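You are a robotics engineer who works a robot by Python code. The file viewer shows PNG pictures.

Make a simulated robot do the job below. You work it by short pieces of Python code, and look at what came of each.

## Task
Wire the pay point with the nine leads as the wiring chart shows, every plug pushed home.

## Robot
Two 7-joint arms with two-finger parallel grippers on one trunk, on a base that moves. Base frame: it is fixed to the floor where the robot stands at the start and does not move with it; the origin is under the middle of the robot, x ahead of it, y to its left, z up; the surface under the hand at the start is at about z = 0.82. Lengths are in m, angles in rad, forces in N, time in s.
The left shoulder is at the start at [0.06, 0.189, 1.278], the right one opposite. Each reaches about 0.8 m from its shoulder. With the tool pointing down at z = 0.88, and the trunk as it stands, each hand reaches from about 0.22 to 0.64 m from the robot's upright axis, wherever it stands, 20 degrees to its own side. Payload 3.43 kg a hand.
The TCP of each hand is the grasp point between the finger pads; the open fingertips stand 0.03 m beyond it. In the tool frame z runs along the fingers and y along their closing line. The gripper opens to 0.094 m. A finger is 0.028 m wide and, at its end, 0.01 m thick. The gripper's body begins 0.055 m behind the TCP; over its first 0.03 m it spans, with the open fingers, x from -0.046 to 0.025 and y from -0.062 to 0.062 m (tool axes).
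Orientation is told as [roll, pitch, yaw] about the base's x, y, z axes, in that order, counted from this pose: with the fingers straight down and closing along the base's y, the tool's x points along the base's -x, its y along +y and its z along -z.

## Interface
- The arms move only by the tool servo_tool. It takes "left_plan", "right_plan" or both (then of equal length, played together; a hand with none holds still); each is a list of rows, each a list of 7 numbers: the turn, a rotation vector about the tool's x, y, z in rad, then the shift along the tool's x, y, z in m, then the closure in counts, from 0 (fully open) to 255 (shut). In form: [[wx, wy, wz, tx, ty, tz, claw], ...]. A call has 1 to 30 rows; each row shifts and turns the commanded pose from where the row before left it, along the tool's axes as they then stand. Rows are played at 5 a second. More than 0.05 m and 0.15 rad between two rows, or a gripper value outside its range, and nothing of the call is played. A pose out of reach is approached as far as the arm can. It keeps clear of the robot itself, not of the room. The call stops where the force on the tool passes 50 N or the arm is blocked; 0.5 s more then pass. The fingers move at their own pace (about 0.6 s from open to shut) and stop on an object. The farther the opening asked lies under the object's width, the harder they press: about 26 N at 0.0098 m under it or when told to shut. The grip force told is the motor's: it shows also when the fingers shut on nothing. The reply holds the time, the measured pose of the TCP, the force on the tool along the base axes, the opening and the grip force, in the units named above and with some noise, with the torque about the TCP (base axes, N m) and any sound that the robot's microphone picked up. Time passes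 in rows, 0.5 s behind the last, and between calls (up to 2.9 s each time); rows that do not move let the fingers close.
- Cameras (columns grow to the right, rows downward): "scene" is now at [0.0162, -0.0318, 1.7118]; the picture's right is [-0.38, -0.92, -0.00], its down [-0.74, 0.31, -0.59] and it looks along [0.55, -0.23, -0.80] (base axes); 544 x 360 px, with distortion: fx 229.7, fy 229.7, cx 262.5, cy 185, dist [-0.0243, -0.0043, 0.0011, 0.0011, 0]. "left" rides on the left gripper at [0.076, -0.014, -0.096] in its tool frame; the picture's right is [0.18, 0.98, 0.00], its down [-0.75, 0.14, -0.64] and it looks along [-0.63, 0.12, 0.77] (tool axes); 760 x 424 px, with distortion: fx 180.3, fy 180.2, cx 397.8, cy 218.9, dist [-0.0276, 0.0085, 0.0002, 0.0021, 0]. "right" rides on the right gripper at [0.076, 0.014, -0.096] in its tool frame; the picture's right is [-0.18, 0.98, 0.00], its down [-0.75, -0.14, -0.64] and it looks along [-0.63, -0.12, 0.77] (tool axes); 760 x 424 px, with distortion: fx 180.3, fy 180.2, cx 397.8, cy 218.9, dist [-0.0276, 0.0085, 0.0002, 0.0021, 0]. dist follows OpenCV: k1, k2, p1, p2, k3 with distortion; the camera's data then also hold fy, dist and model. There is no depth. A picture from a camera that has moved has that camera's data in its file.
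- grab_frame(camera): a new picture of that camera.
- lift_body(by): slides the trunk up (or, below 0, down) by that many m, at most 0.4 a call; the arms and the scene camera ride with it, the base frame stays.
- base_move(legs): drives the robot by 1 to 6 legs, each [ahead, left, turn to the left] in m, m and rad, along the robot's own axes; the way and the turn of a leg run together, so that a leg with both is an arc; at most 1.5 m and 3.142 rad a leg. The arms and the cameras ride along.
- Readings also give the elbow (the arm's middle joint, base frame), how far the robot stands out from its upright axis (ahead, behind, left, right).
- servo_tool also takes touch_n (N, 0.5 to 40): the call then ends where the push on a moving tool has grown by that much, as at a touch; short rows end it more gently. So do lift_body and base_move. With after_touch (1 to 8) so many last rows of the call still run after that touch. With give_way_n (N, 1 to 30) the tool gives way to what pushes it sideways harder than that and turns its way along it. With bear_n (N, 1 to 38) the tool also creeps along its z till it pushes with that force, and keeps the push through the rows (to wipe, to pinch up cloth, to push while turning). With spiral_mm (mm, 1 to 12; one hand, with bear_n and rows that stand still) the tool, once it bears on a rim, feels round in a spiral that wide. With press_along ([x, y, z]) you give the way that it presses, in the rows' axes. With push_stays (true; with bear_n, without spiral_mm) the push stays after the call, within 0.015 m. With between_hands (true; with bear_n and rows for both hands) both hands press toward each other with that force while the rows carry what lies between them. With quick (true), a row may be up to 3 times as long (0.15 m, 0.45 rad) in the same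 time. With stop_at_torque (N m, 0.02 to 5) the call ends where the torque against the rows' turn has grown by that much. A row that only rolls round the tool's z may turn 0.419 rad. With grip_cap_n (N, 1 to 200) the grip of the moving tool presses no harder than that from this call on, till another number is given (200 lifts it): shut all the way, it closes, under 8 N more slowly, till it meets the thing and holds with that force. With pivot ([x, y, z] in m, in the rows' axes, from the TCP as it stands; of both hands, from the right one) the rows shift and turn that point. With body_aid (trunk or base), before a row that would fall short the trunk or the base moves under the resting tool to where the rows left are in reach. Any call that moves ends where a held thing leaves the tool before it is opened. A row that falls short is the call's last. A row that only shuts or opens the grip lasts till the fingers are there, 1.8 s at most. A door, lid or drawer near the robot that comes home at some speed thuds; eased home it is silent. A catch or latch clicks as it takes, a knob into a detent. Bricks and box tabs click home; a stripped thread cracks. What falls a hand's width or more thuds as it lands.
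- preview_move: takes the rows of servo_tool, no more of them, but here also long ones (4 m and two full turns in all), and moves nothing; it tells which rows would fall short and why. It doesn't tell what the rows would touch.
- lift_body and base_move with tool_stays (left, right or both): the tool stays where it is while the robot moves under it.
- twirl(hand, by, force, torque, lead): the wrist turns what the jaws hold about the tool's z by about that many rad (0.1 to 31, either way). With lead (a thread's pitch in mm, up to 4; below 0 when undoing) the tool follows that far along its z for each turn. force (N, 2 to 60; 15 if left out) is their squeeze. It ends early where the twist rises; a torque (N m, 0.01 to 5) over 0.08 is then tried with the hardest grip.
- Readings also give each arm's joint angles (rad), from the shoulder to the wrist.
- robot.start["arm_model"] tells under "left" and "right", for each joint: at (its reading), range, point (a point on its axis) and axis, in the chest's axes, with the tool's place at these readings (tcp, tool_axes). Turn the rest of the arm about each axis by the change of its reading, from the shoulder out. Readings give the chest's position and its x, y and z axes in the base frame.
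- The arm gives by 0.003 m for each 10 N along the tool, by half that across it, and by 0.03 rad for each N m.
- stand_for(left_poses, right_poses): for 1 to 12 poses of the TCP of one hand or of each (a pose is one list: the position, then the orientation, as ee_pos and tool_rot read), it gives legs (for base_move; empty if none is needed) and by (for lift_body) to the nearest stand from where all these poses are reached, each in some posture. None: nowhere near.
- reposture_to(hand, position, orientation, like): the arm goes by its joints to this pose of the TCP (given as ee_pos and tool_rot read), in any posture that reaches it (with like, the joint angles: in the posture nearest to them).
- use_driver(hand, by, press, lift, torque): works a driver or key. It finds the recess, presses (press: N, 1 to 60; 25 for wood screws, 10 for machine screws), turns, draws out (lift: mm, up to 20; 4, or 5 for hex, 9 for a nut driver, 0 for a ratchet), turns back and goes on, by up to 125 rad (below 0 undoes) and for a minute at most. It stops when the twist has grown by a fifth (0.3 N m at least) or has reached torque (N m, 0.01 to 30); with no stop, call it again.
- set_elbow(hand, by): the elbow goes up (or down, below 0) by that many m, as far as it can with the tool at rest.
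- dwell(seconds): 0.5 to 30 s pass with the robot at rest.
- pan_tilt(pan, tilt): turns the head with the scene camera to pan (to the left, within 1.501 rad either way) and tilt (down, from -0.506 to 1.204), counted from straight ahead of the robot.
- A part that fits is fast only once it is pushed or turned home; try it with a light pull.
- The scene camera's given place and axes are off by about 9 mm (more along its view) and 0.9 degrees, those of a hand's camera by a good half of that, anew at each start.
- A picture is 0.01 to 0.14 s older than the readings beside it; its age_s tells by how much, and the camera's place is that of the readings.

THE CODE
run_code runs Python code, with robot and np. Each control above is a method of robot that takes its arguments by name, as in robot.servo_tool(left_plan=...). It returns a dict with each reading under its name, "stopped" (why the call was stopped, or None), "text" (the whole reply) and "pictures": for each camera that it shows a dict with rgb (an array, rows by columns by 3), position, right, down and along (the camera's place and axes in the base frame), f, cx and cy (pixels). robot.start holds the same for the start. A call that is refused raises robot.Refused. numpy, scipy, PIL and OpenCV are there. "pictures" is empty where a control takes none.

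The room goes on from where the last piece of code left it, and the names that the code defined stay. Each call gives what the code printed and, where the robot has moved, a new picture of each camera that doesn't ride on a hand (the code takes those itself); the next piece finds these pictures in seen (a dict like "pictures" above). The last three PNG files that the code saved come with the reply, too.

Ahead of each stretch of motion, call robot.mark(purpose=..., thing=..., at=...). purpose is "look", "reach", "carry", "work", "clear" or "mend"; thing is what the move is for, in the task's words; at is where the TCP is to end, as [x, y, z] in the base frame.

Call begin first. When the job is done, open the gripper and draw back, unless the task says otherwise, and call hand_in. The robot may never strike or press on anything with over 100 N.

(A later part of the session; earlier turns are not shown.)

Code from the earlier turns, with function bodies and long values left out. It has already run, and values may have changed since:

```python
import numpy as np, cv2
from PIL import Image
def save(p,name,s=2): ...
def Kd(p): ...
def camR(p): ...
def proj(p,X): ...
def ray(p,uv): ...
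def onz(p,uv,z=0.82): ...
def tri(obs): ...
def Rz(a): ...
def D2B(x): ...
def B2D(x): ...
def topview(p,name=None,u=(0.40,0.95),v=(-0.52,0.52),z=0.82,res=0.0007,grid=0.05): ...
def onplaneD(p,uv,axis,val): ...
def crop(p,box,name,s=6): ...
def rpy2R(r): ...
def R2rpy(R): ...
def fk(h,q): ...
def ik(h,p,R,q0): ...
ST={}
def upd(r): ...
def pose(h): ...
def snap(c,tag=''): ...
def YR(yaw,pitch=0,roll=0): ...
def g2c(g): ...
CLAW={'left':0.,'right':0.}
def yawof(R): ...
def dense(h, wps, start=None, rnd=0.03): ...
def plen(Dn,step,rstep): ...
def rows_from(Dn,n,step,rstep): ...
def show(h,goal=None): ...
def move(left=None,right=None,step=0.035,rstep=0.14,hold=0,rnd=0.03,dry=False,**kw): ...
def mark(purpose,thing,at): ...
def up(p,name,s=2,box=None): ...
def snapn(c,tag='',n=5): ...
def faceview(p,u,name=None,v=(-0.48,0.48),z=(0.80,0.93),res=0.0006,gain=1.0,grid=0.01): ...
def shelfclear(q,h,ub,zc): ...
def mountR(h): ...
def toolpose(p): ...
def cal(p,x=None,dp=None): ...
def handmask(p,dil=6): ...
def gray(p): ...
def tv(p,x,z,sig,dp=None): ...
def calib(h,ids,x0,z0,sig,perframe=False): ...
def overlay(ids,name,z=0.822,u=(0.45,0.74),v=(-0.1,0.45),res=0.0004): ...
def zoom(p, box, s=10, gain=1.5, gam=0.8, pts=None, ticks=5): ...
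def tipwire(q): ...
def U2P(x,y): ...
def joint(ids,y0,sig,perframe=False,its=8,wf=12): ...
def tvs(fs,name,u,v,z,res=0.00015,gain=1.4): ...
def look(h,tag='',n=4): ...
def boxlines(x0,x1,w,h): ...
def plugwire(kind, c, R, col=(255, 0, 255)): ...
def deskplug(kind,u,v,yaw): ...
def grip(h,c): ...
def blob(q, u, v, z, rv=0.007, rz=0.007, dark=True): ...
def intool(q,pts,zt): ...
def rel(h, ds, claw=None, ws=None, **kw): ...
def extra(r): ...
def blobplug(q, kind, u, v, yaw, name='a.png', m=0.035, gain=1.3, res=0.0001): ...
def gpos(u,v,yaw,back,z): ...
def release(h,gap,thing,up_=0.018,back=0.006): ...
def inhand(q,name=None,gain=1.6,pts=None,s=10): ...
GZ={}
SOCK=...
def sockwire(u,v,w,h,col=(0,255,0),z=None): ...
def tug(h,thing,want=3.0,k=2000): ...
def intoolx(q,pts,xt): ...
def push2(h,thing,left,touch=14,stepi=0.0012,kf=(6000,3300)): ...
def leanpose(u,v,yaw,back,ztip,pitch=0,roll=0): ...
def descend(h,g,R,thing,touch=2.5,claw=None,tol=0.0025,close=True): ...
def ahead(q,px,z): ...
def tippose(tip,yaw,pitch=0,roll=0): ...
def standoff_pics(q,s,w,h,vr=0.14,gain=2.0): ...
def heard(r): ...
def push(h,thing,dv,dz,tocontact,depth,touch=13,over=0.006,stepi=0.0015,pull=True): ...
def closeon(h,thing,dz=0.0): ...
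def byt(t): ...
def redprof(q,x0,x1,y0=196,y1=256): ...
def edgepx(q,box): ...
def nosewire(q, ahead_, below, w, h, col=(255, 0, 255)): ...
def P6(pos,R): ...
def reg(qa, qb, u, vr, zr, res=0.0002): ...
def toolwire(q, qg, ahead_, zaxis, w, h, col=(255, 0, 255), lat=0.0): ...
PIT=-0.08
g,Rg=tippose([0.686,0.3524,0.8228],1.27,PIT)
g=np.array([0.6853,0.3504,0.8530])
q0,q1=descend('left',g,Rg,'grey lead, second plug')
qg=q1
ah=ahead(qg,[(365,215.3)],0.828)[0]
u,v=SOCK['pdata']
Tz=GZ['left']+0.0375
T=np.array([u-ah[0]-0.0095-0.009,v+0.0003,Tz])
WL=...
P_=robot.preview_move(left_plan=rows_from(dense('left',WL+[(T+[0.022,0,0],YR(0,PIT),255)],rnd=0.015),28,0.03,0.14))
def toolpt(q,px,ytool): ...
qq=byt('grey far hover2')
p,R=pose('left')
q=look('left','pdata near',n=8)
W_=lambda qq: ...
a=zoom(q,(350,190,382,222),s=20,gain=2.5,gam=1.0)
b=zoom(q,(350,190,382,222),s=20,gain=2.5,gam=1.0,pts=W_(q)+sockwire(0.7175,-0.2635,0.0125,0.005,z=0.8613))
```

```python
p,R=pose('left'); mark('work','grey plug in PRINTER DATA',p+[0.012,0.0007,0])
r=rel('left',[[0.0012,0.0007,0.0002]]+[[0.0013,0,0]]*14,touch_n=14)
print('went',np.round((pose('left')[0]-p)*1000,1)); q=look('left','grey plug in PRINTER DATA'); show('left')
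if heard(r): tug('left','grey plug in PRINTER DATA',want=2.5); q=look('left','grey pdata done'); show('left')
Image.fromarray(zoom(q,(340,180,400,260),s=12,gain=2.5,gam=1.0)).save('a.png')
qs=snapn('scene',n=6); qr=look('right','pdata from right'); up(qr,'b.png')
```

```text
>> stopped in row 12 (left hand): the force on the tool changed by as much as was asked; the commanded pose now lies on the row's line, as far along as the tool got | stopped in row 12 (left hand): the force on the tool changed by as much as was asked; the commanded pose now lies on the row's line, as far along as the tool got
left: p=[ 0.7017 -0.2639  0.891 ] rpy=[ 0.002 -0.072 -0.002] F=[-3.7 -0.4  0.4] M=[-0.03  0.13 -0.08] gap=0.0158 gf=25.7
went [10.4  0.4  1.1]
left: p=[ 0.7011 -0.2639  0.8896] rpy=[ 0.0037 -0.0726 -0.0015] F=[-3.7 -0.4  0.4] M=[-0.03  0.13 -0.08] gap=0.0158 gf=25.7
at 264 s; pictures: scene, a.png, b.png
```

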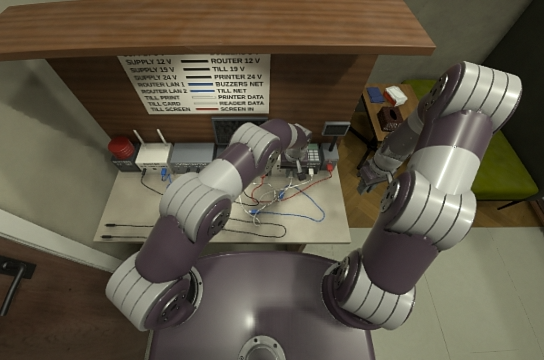

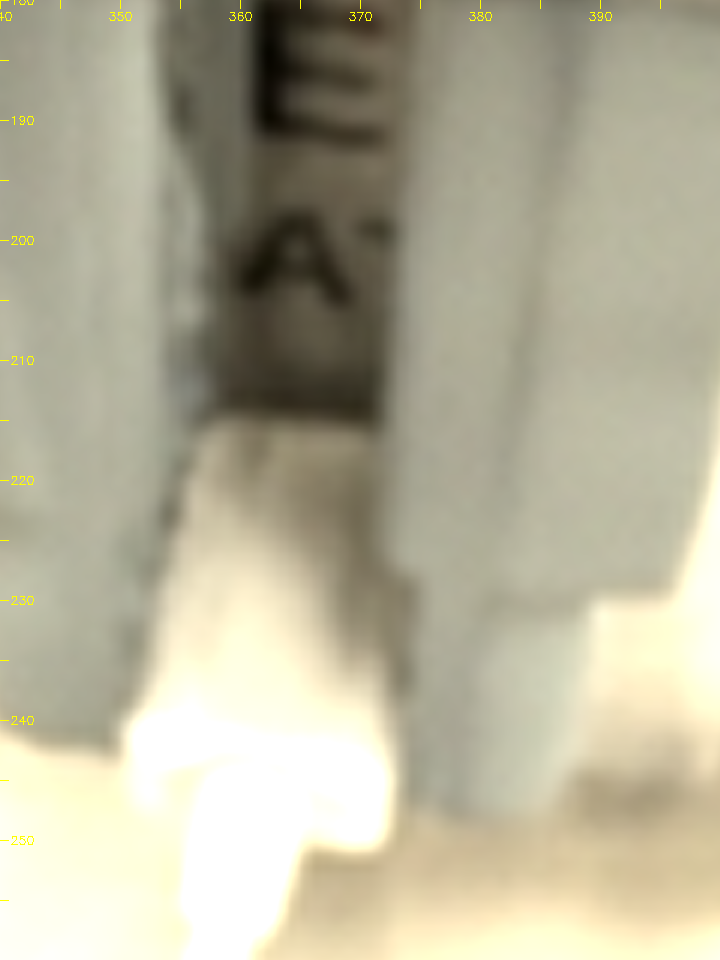

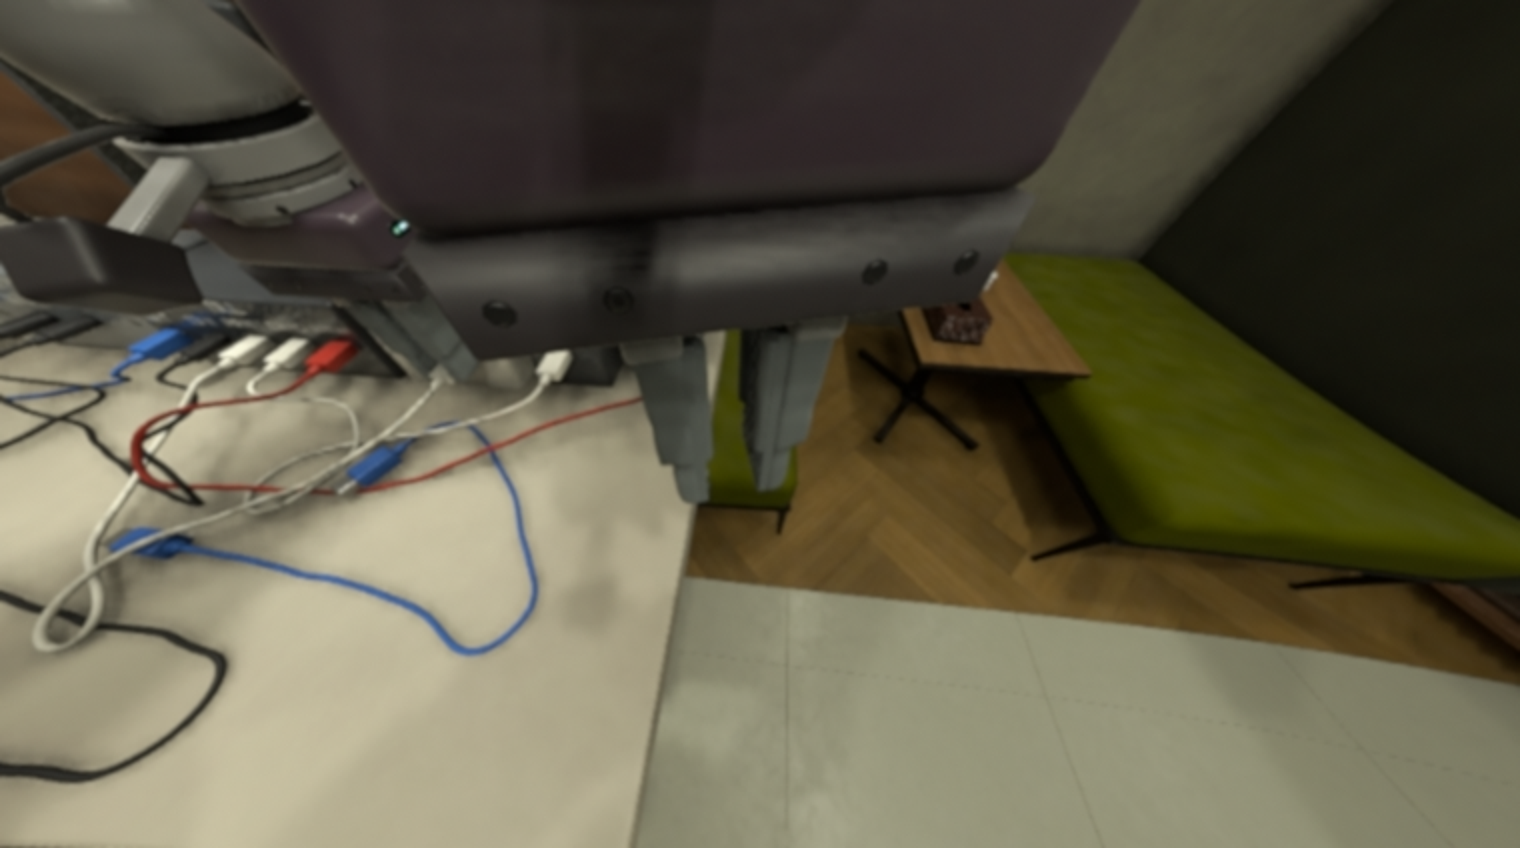

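```python
p,R=pose('left'); mark('work','grey plug in PRINTER DATA',p+[0.003,0,0])
r=rel('left',[[0.001,0,0]]*9,touch_n=16)
print('went',np.round((pose('left')[0]-p)*1000,1)); q=look('left','grey plug in PRINTER DATA 2'); show('left')
if heard(r): tug('left','grey plug in PRINTER DATA',want=2.5); q=look('left','grey pdata done'); show('left')
Image.fromarray(zoom(q,(340,180,400,260),s=12,gain=2.0,gam=1.0)).save('a.png')
```

```text
>> stopped in row 9 (left hand): the force on the tool changed by as much as was asked; the commanded pose now lies on the row's line, as far along as the tool got | stopped in row 9 (left hand): the force on the tool changed by as much as was asked; the commanded pose now lies on the row's line, as far along as the tool got
left: p=[ 0.7022 -0.264   0.8913] rpy=[ 0.006 -0.055 -0.006] F=[-6.2 -0.1  0.7] M=[-0.02  0.21 -0.05] gap=0.0158 gf=25.9
went [ 1.1 -0.1  1.7]
left: p=[ 0.7011 -0.2634  0.8891] rpy=[ 0.0088 -0.0569 -0.0048] F=[-6.2 -0.1  0.7] M=[-0.02  0.21 -0.05] gap=0.0158 gf=25.9
at 267 s; pictures: scene, a.png
```

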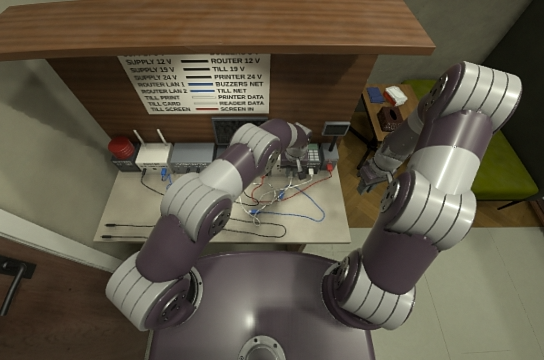

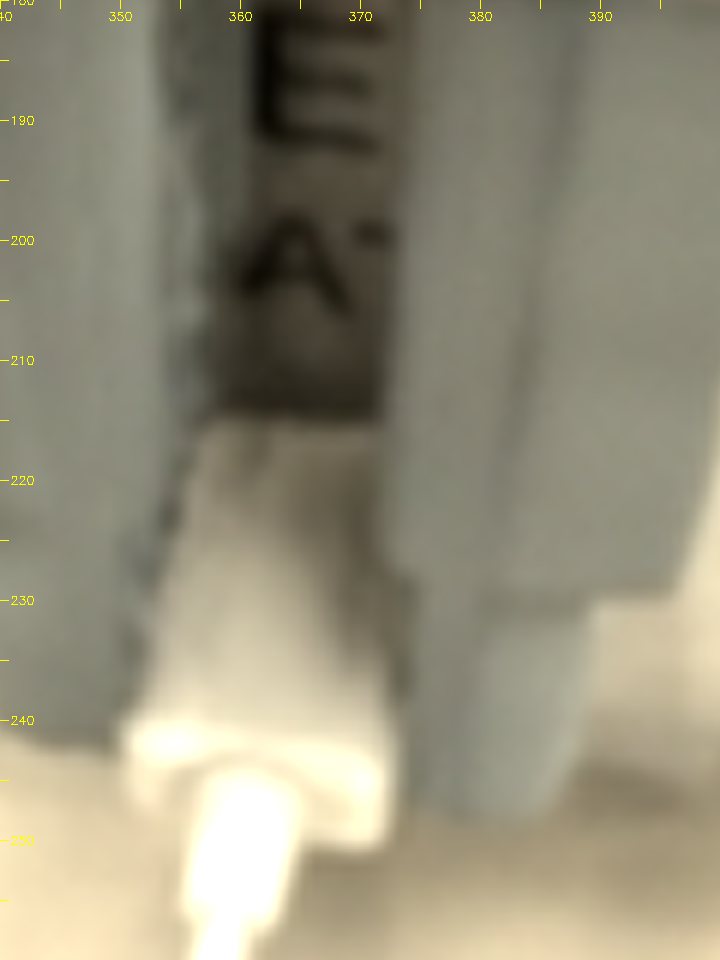

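```python
p,R=pose('left'); mark('mend','grey plug in PRINTER DATA: grip further back',p+[-0.0055,0,0])
c=g2c(0.021); sh=lambda d:[*map(float,R.T@np.array(d,float))]
r=upd(robot.servo_tool(left_plan=[[0,0,0,*sh([-0.0012,0,0]),255],[0,0,0,0,0,0,c],[0,0,0,*sh([-0.003,0,0]),c],[0,0,0,*sh([-0.003,0,0]),c]])); CLAW['left']=c; extra(r)
q0=look('left','pdata regrip open'); show('left')
Image.fromarray(zoom(q0,(340,180,400,260),s=12,gain=2.0,gam=1.0)).save('a.png')
```

```text
left: p=[ 0.6962 -0.264   0.8893] rpy=[-0.0004 -0.0829 -0.0009] F=[-0.7 -0.4 -0.5] M=[0. 0. 0.] gap=0.0209 gf=0.0
at 268 s; pictures: scene, a.png
```

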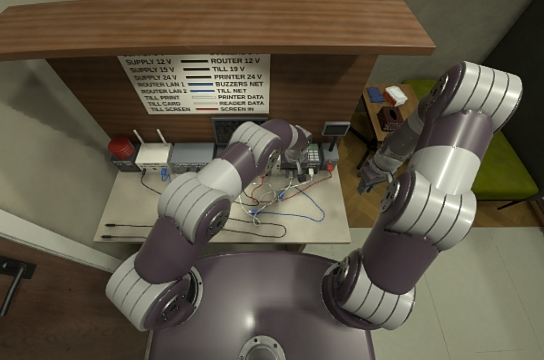

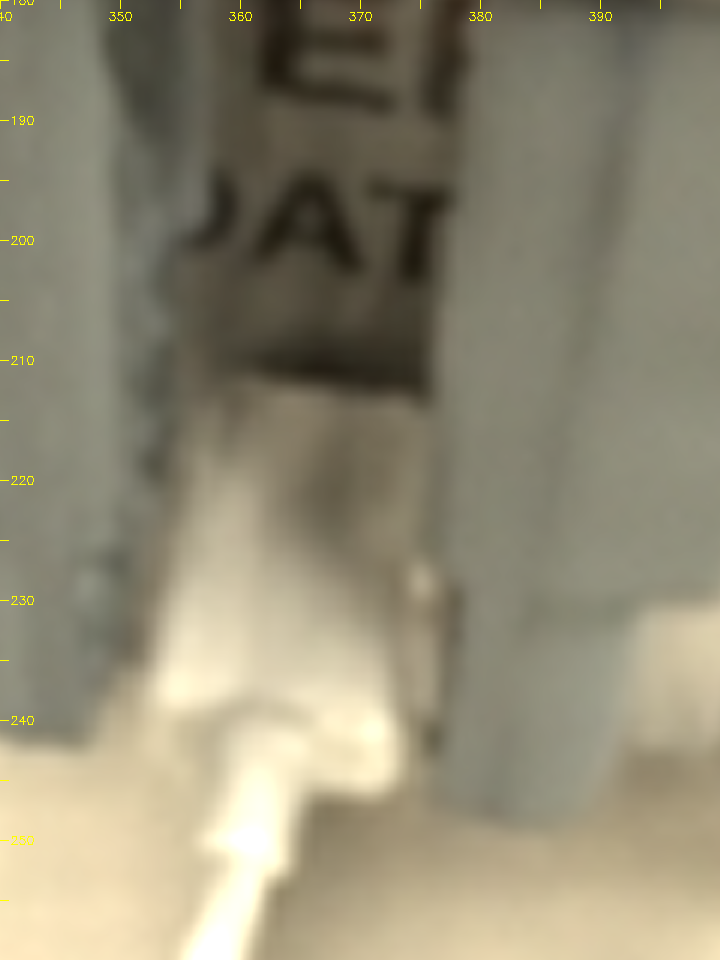

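```python
p,R=pose('left'); mark('work','grey plug in PRINTER DATA',p+[0.003,0,0])
grip('left',255)
r=rel('left',[[0.001,0,0]]*10,touch_n=14)
print('went',np.round((pose('left')[0]-p)*1000,1)); q=look('left','grey plug in PRINTER DATA 3'); show('left')
if heard(r): tug('left','grey plug in PRINTER DATA',want=2.5); q=look('left','grey pdata done'); show('left')
Image.fromarray(zoom(q,(340,180,400,260),s=12,gain=2.0,gam=1.0)).save('a.png')
qs=snapn('scene',n=8); qr=look('right','after pdata')
im=topview(qs,None,u=(0.44,0.76),v=(-0.42,0.14),z=0.825,res=0.00035,grid=0.02); Image.fromarray(np.clip(im*1.2,0,255).astype(np.uint8)).save('b.png')
Image.fromarray(zoom(qr,(0,160,290,400),s=5,gain=1.3)).save('c.png')
```

```text
left: p=[ 0.6972 -0.2636  0.889 ] rpy=[ 0.001 -0.081  0.001] F=[-0.3  0.7  0.5] M=[ 0.03  0.04 -0.02] gap=0.016 gf=26.8
  >> stopped in row 10 (left hand): the force on the tool changed by as much as was asked; the commanded pose now lies on the row's line, as far along as the tool got | heard: snap | stopped in row 10 (left hand): the force on the tool changed by as much as was asked; the commanded pose now lies on the row's line, as far along as the tool got
left: p=[ 0.7002 -0.2625  0.8894] rpy=[ 0.006 -0.074 -0.002] F=[-1.9 -1.4  1.1] M=[-0.03  0.06  0.  ] gap=0.0159 gf=25.9
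went [3.9 1.6 0.1]
left: p=[ 0.6996 -0.263   0.8898] rpy=[ 0.006  -0.0741 -0.002 ] F=[-1.9 -1.4  1.1] M=[-0.03  0.06  0.  ] gap=0.0159 gf=25.9
left: p=[ 0.6999 -0.2624  0.8893] rpy=[ 0.005 -0.078 -0.001] F=[ 2.  -0.1  0.2] M=[-0.02 -0.04 -0.02] gap=0.0159 gf=26.1
left: p=[ 0.6989 -0.2625  0.8907] rpy=[ 0.004  -0.0784 -0.0014] F=[ 2.  -0.1  0.2] M=[-0.02 -0.04 -0.02] gap=0.0159 gf=26.1
at 272 s; pictures: scene, a.png, b.png, c.png
```

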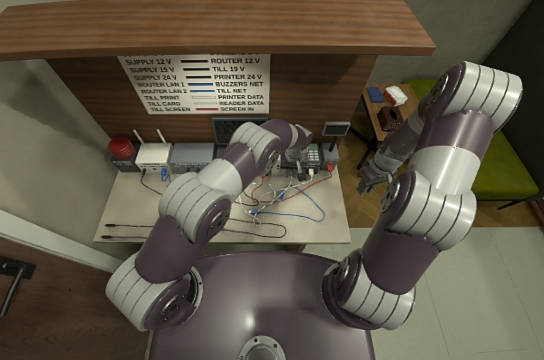

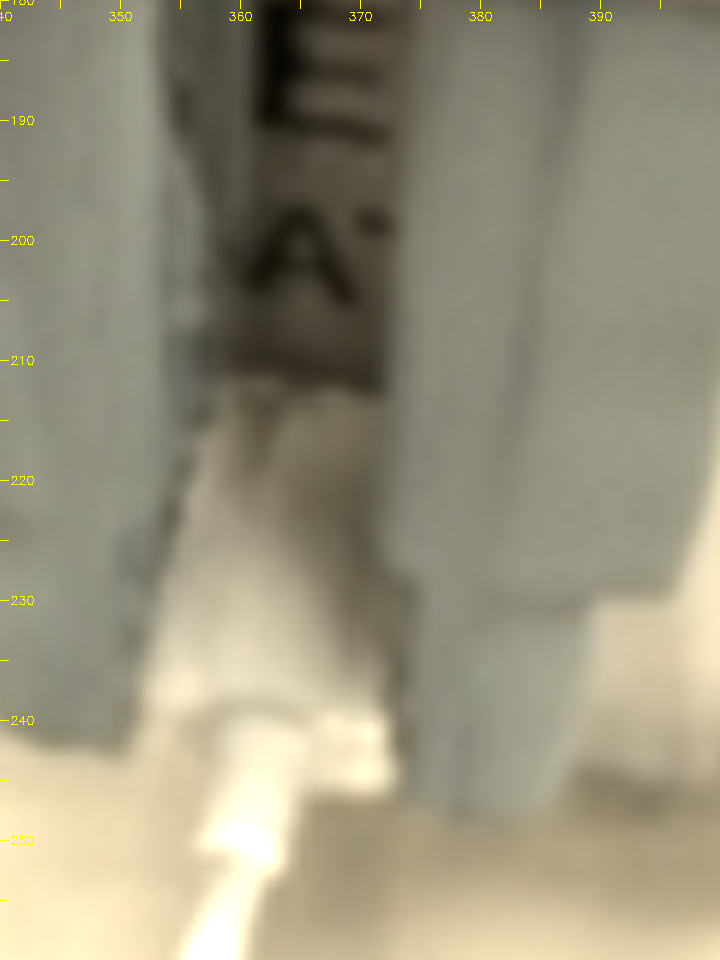

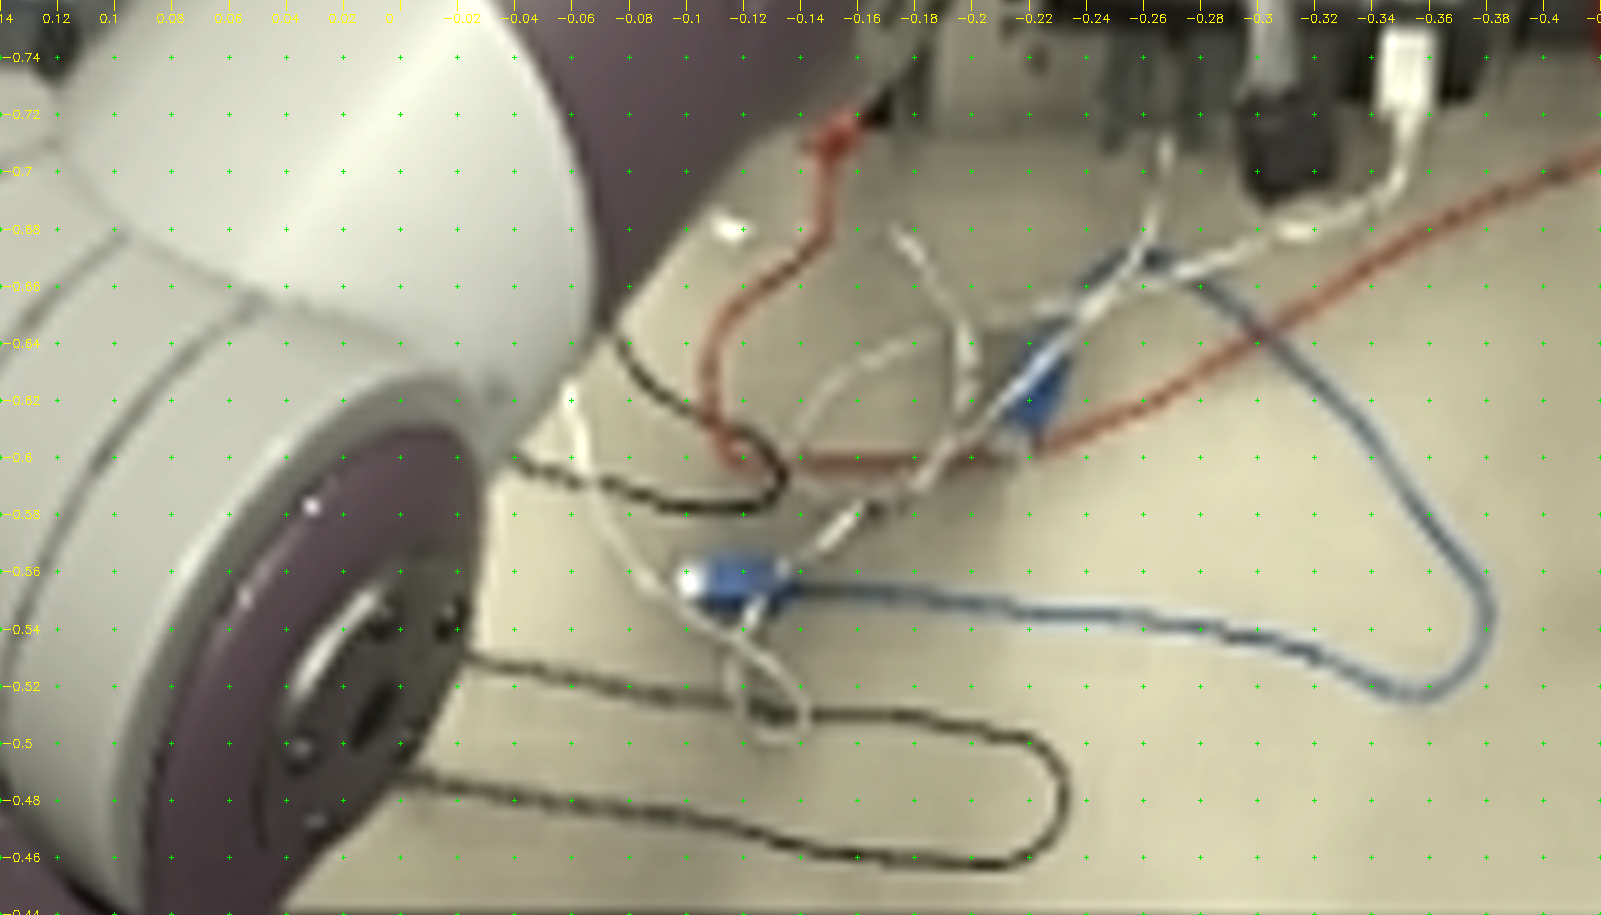

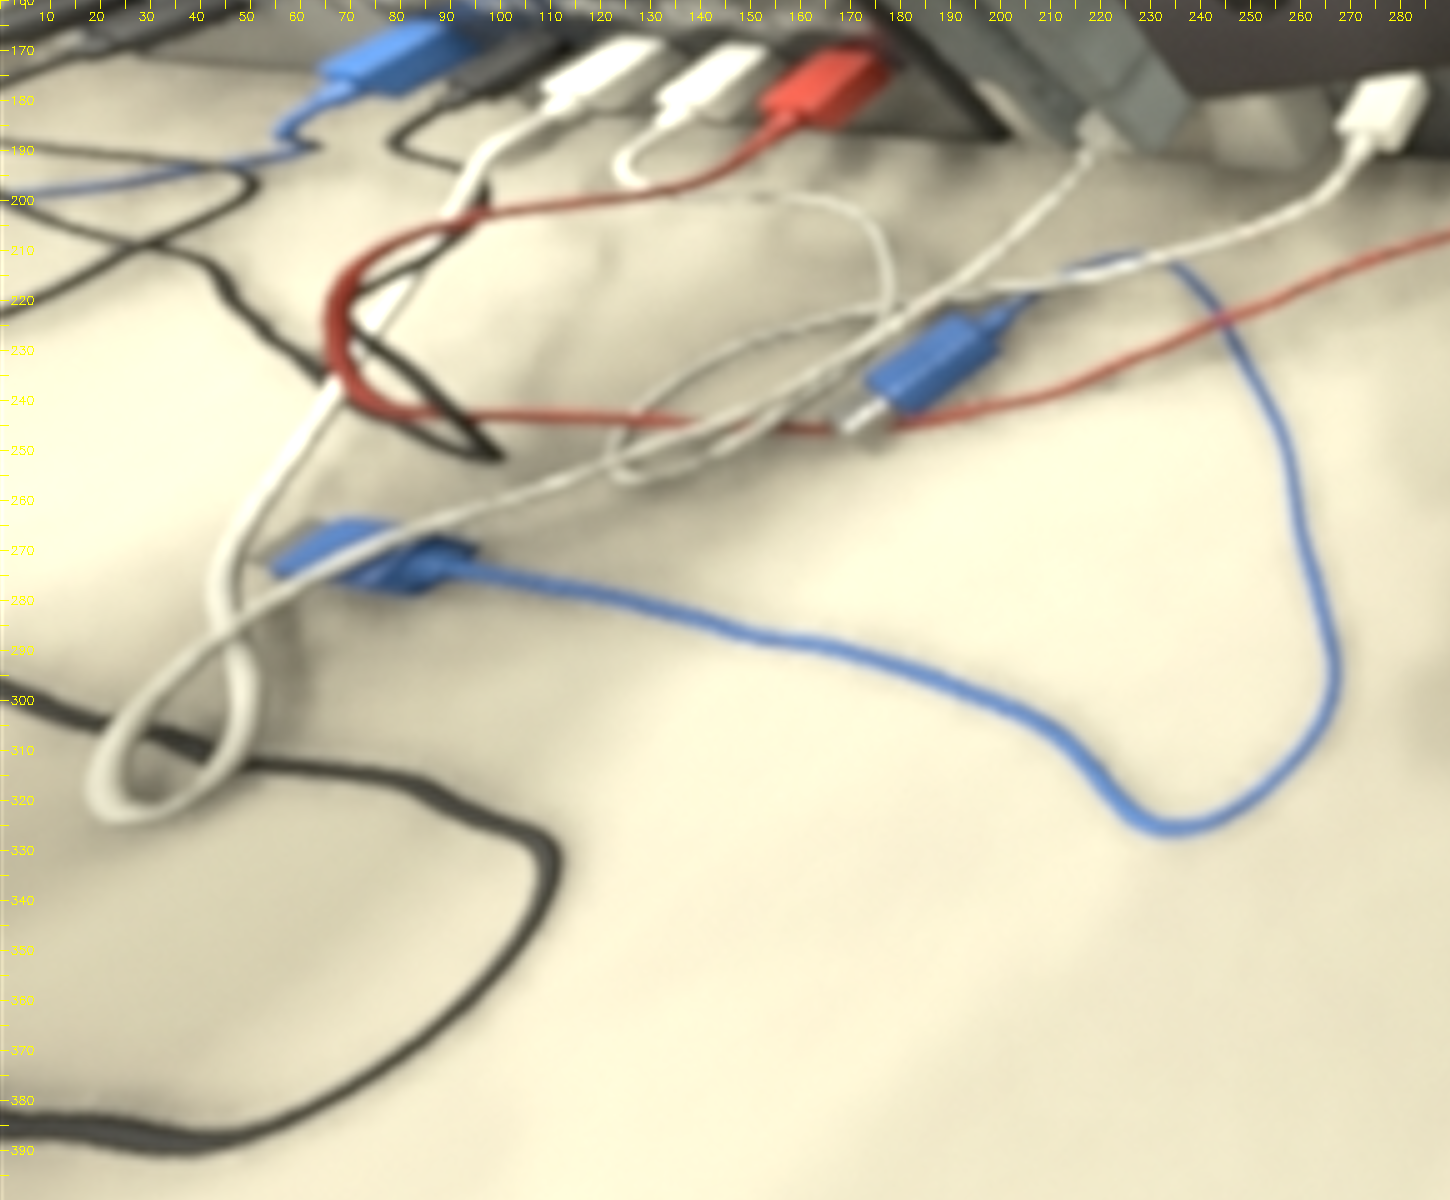

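```python
w0=release('left',0.0235,'grey plug in PRINTER DATA',up_=0.022,back=0.012)
mark('mend','grey lead: lay its slack clear of the blue plug',[0.57,-0.08,0.86])
r=move(left=w0+[([0.655,-0.235,0.95],YR(0.1,-0.04),g2c(0.018)),([0.575,-0.085,0.945],YR(0.45),g2c(0.016)),([0.568,-0.078,0.915],YR(0.5),g2c(0.016))],step=0.028,rnd=0.015)
ql=look('left','grey slack hover'); show('left'); qr=look('right','grey slack'); qs=snapn('scene',n=6)
up(ql,'a.png')
im=topview(ql,None,u=(0.46,0.70),v=(-0.24,0.08),z=0.828,res=0.00025,grid=0.02); Image.fromarray(np.clip(im*1.1,0,255).astype(np.uint8)).save('b.png')
Image.fromarray(zoom(qr,(0,160,290,400),s=5,gain=1.3)).save('c.png')
```

```text
left: p=[ 0.5666 -0.0789  0.9115] rpy=[-0.006 -0.002  0.498] F=[-0.5 -0.4 -1.1] M=[0.   0.   0.02] gap=0.0161 gf=0.1 err_mm=[-1.4 -0.9 -3.5]
left: p=[ 0.5658 -0.0776  0.9113] rpy=[-0.0063 -0.0025  0.5001] F=[-0.5 -0.4 -1.1] M=[0.   0.   0.02] gap=0.0161 gf=0.1
at 276 s; pictures: scene, a.png, b.png, c.png
```

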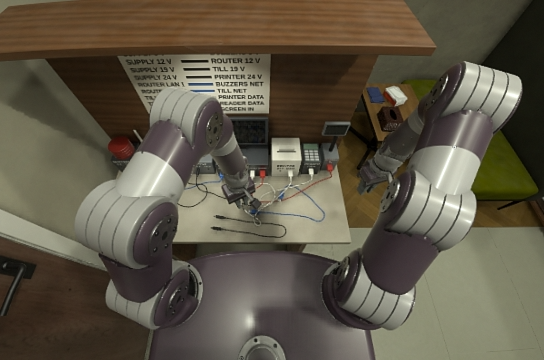

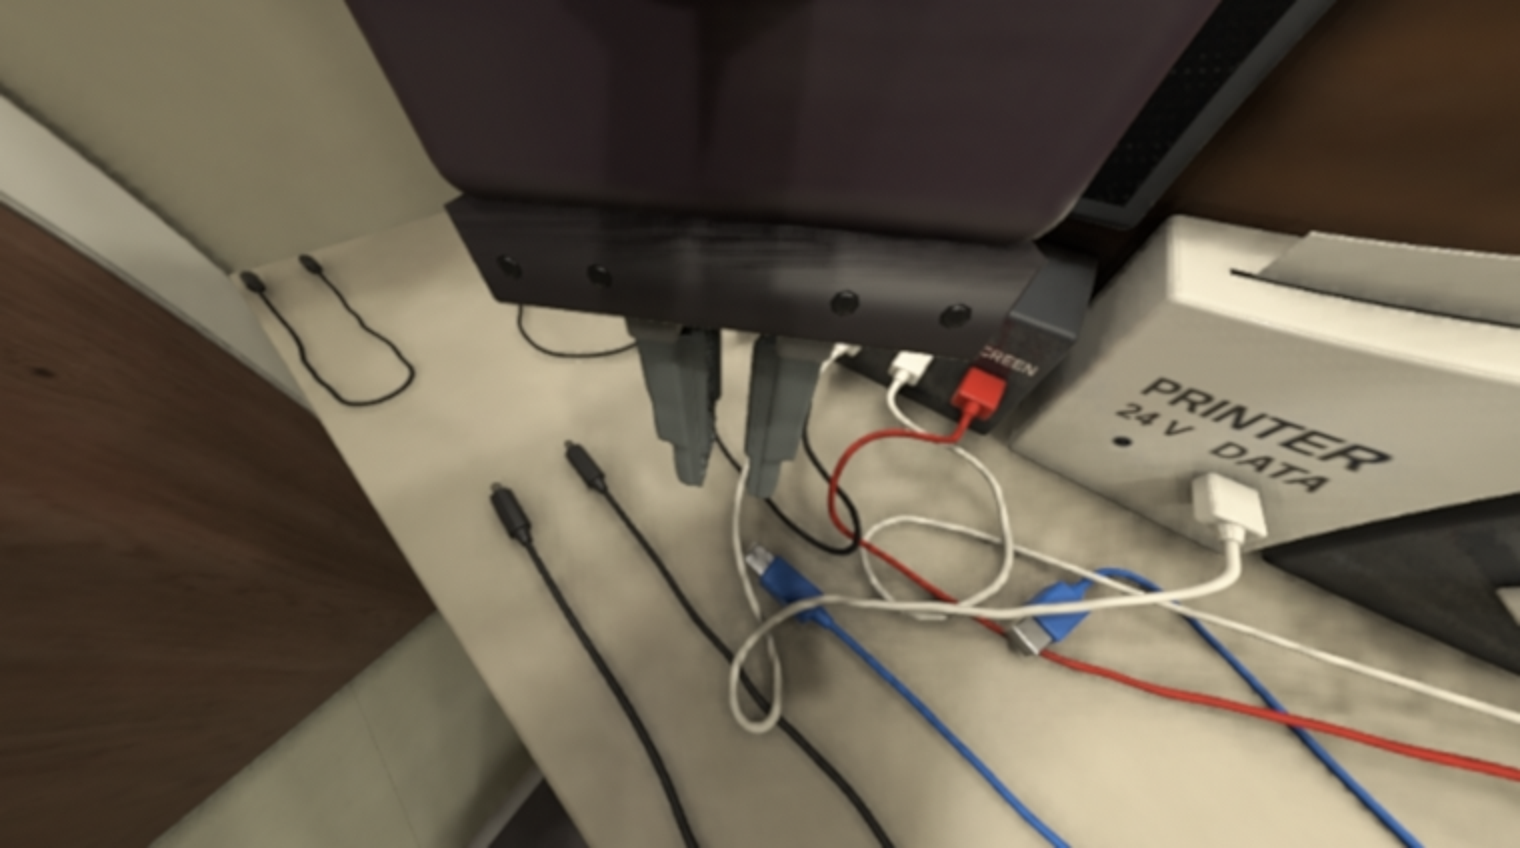

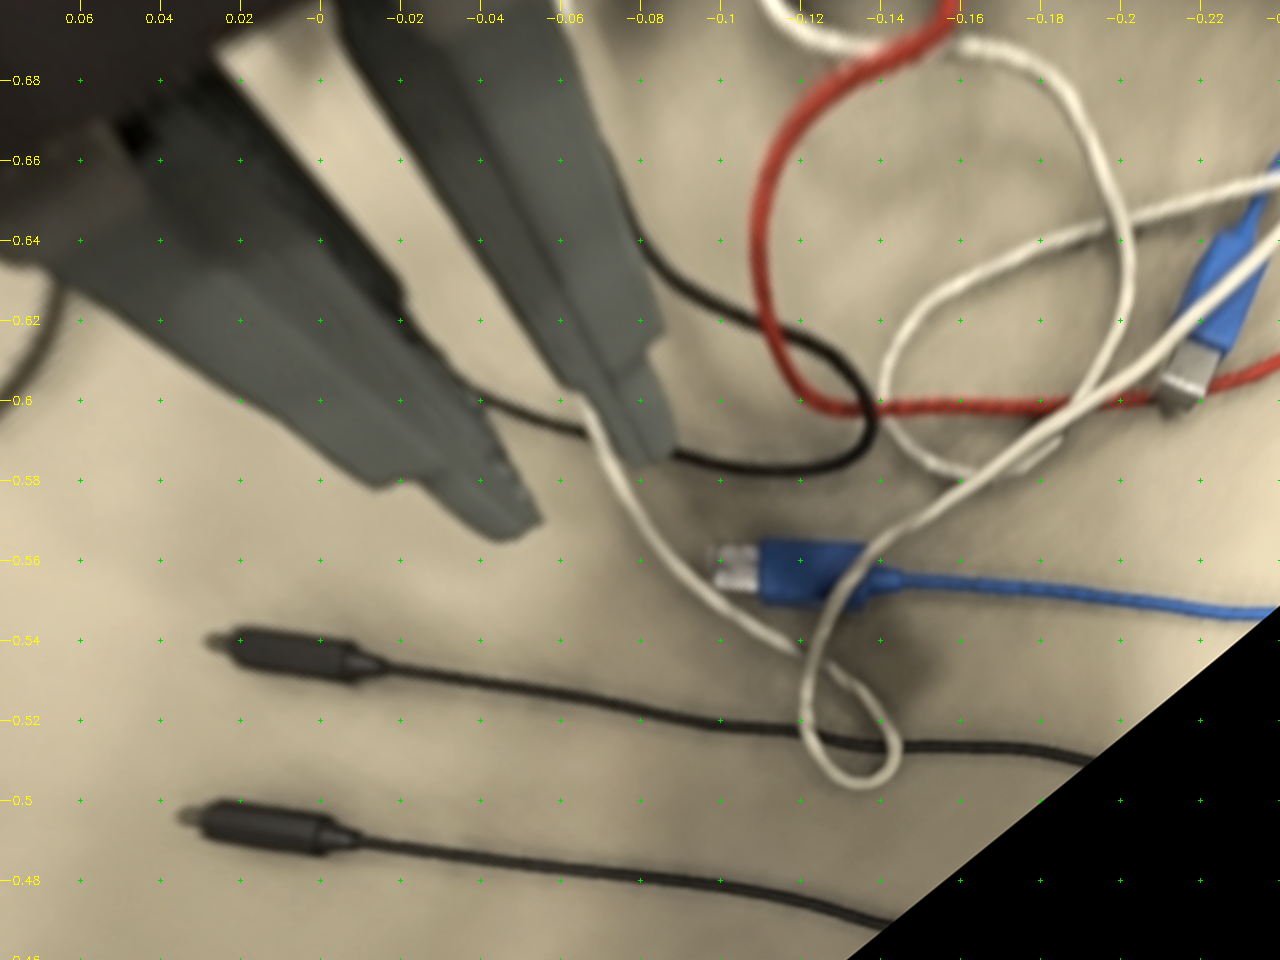

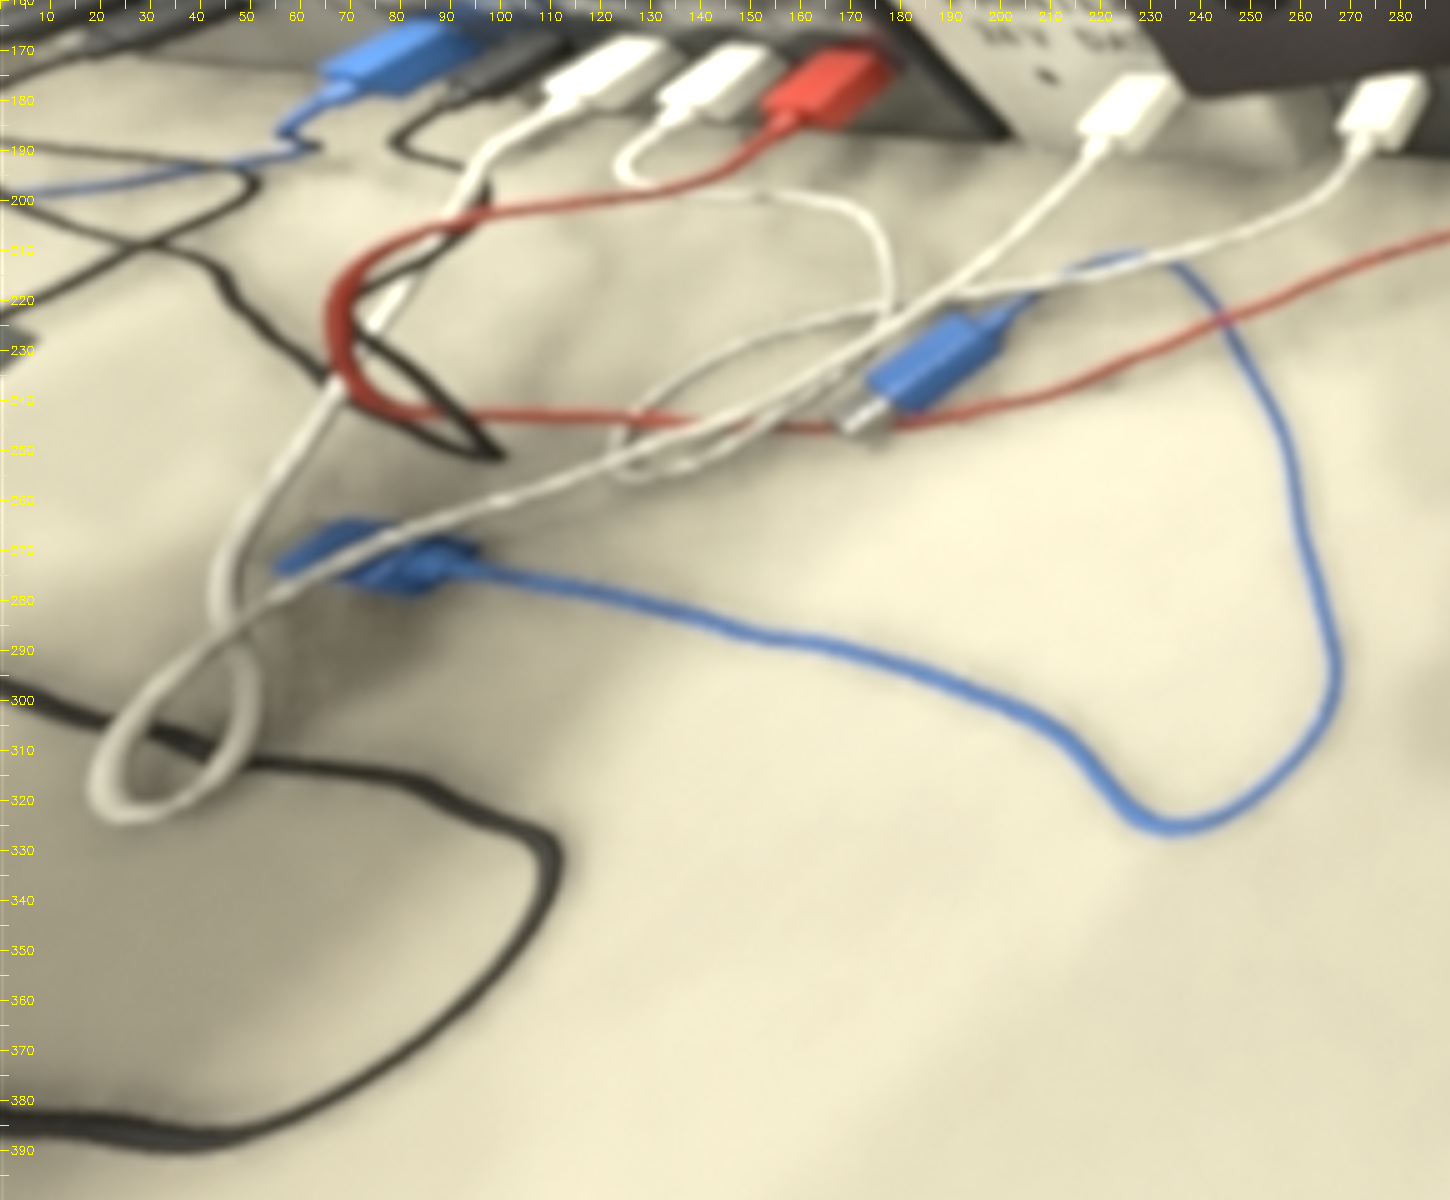

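```python
def tricurve(qa,pa,qb,pb,zs=np.arange(0.815,0.90,0.0005)):
    pb=np.array(pb,float); t=np.linspace(0,len(pb)-1,400); C=np.stack([np.interp(t,np.arange(len(pb)),pb[:,k]) for k in(0,1)],1)
    out=[]
    for a in pa:
        best=None
        for z in zs:
            X=onz(qa,[U2P(*a)],z)[0]; uv=np.array([759,423])-proj(qb,X); d=np.linalg.norm(C-uv,axis=1).min()
            if best is None or d<best[0]: best=(d,B2D(X))
        out.append(best[1]); print(a,np.round(best[1],4),round(best[0],2))
    return np.array(out)
print('PRINT strand'); tricurve(ql,[(371.5,237),(369,252),(368.5,268),(372,290),(378,305)],qr,[(75,225),(67,237),(58,250),(49,263),(45,275),(45.5,284),(49.5,296),(49,306)])
print('PDATA strand'); tricurve(ql,[(367,340),(374,322),(390,308),(410,301),(450,303),(500,306),(550,303)],qr,[(21,315),(28,299),(45,286),(77,268),(120,253),(160,235),(190,218),(210,199)])
```

```text
PRINT strand
(371.5, 237) [ 0.5873 -0.0717  0.835 ] 0.05
(369, 252) [ 0.5719 -0.0802  0.834 ] 0.11
(368.5, 268) [ 0.5581 -0.0903  0.834 ] 0.27
(372, 290) [ 0.5443 -0.1052  0.833 ] 0.18
(378, 305) [ 0.5375 -0.1169  0.834 ] 0.05
PDATA strand
(367, 340) [ 0.5121 -0.1249  0.8305] 0.37
(374, 322) [ 0.525  -0.1219  0.835 ] 0.24
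(390, 308) [ 0.5416 -0.1264  0.8365] 0.14
(410, 301) [ 0.5568 -0.1369  0.838 ] 0.04
(450, 303) [ 0.5776 -0.1651  0.8375] 0.12
(500, 306) [ 0.5996 -0.1981  0.843 ] 0.12
(550, 303) [ 0.6252 -0.2279  0.8485] 0.22
at 276 s; pictures: none, as the robot has not moved
```

```python
c=g2c(0.013); g=np.array([0.575,-0.0782,0.857])
mark('mend','grey lead: pinch its slack',g)
r=move(left=[(g+[0,0,0.03],YR(0.58),c),(g,YR(0.58),c)],step=0.014,rnd=0.005)
q0=look('left','grey slack down'); show('left')
Image.fromarray(zoom(q0,(320,190,420,300),s=7,gain=1.4)).save('a.png')
```

```text
left: p=[ 0.5789 -0.078   0.8596] rpy=[-0.001  0.003  0.577] F=[0.1 0.2 0.6] M=[ 0.05  0.02 -0.02] gap=0.0127 gf=0.1 err_mm=[3.9 0.2 2.6]
left: p=[ 0.5777 -0.0787  0.8584] rpy=[-0.0018  0.0026  0.5785] F=[0.1 0.2 0.6] M=[ 0.05  0.02 -0.02] gap=0.0127 gf=0.1
at 277 s; pictures: scene, a.png
```

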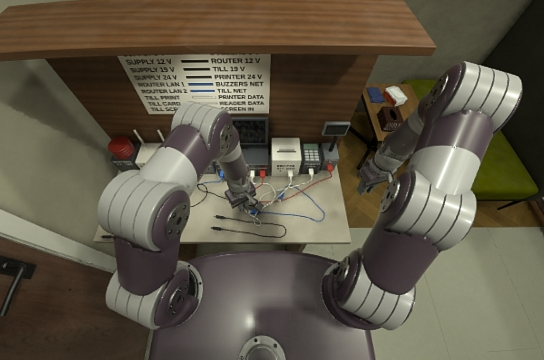

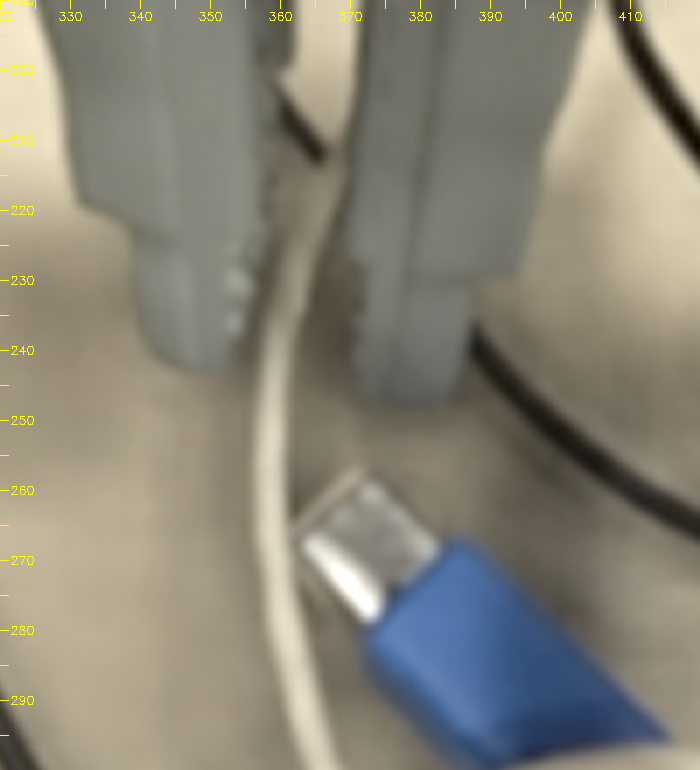

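```python
p,R=pose('left')
r=upd(robot.servo_tool(left_plan=[[0,0,0,0,0,0.0015,255],[0,0,0,0,0,0,255]],grip_cap_n=10)); CLAW['left']=255; extra(r); show('left')
if ST['left_finger_gap']>0.0015:
    mark('mend','grey lead: lay its slack back in front of the till',[0.638,0.018,0.885])
    r=move(left=[([0.582,-0.062,0.885],YR(0.45),255),([0.60,-0.01,0.895],YR(0.05),255),([0.638,0.02,0.885],YR(-0.35),255)],step=0.014,rnd=0.02,touch_n=3.5)
ql=look('left','grey slack moved'); show('left'); qr=look('right','grey slack moved'); qs=snapn('scene',n=6)
up(ql,'a.png')
im=topview(qs,None,u=(0.44,0.76),v=(-0.42,0.14),z=0.825,res=0.00035,grid=0.02); Image.fromarray(np.clip(im*1.2,0,255).astype(np.uint8)).save('b.png')
Image.fromarray(zoom(qr,(0,150,290,390),s=5,gain=1.3)).save('c.png')
```

```text
left: p=[ 0.5773 -0.0788  0.8574] rpy=[0.002 0.003 0.583] F=[ 0.7 -0.   0.4] M=[0. 0. 0.] gap=0.0027 gf=25.8
left: p=[0.6386 0.0202 0.8851] rpy=[ 0.005 -0.002 -0.35 ] F=[-1.  -0.6  0. ] M=[ 0.02 -0.   -0.01] gap=0.0034 gf=11.8 err_mm=[0.6 0.2 0.1]
left: p=[0.6381 0.0202 0.8861] rpy=[ 0.0066 -0.0022 -0.3486] F=[-1.  -0.6  0. ] M=[ 0.02 -0.   -0.01] gap=0.0034 gf=11.8
at 284 s; pictures: scene, a.png, b.png, c.png
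```

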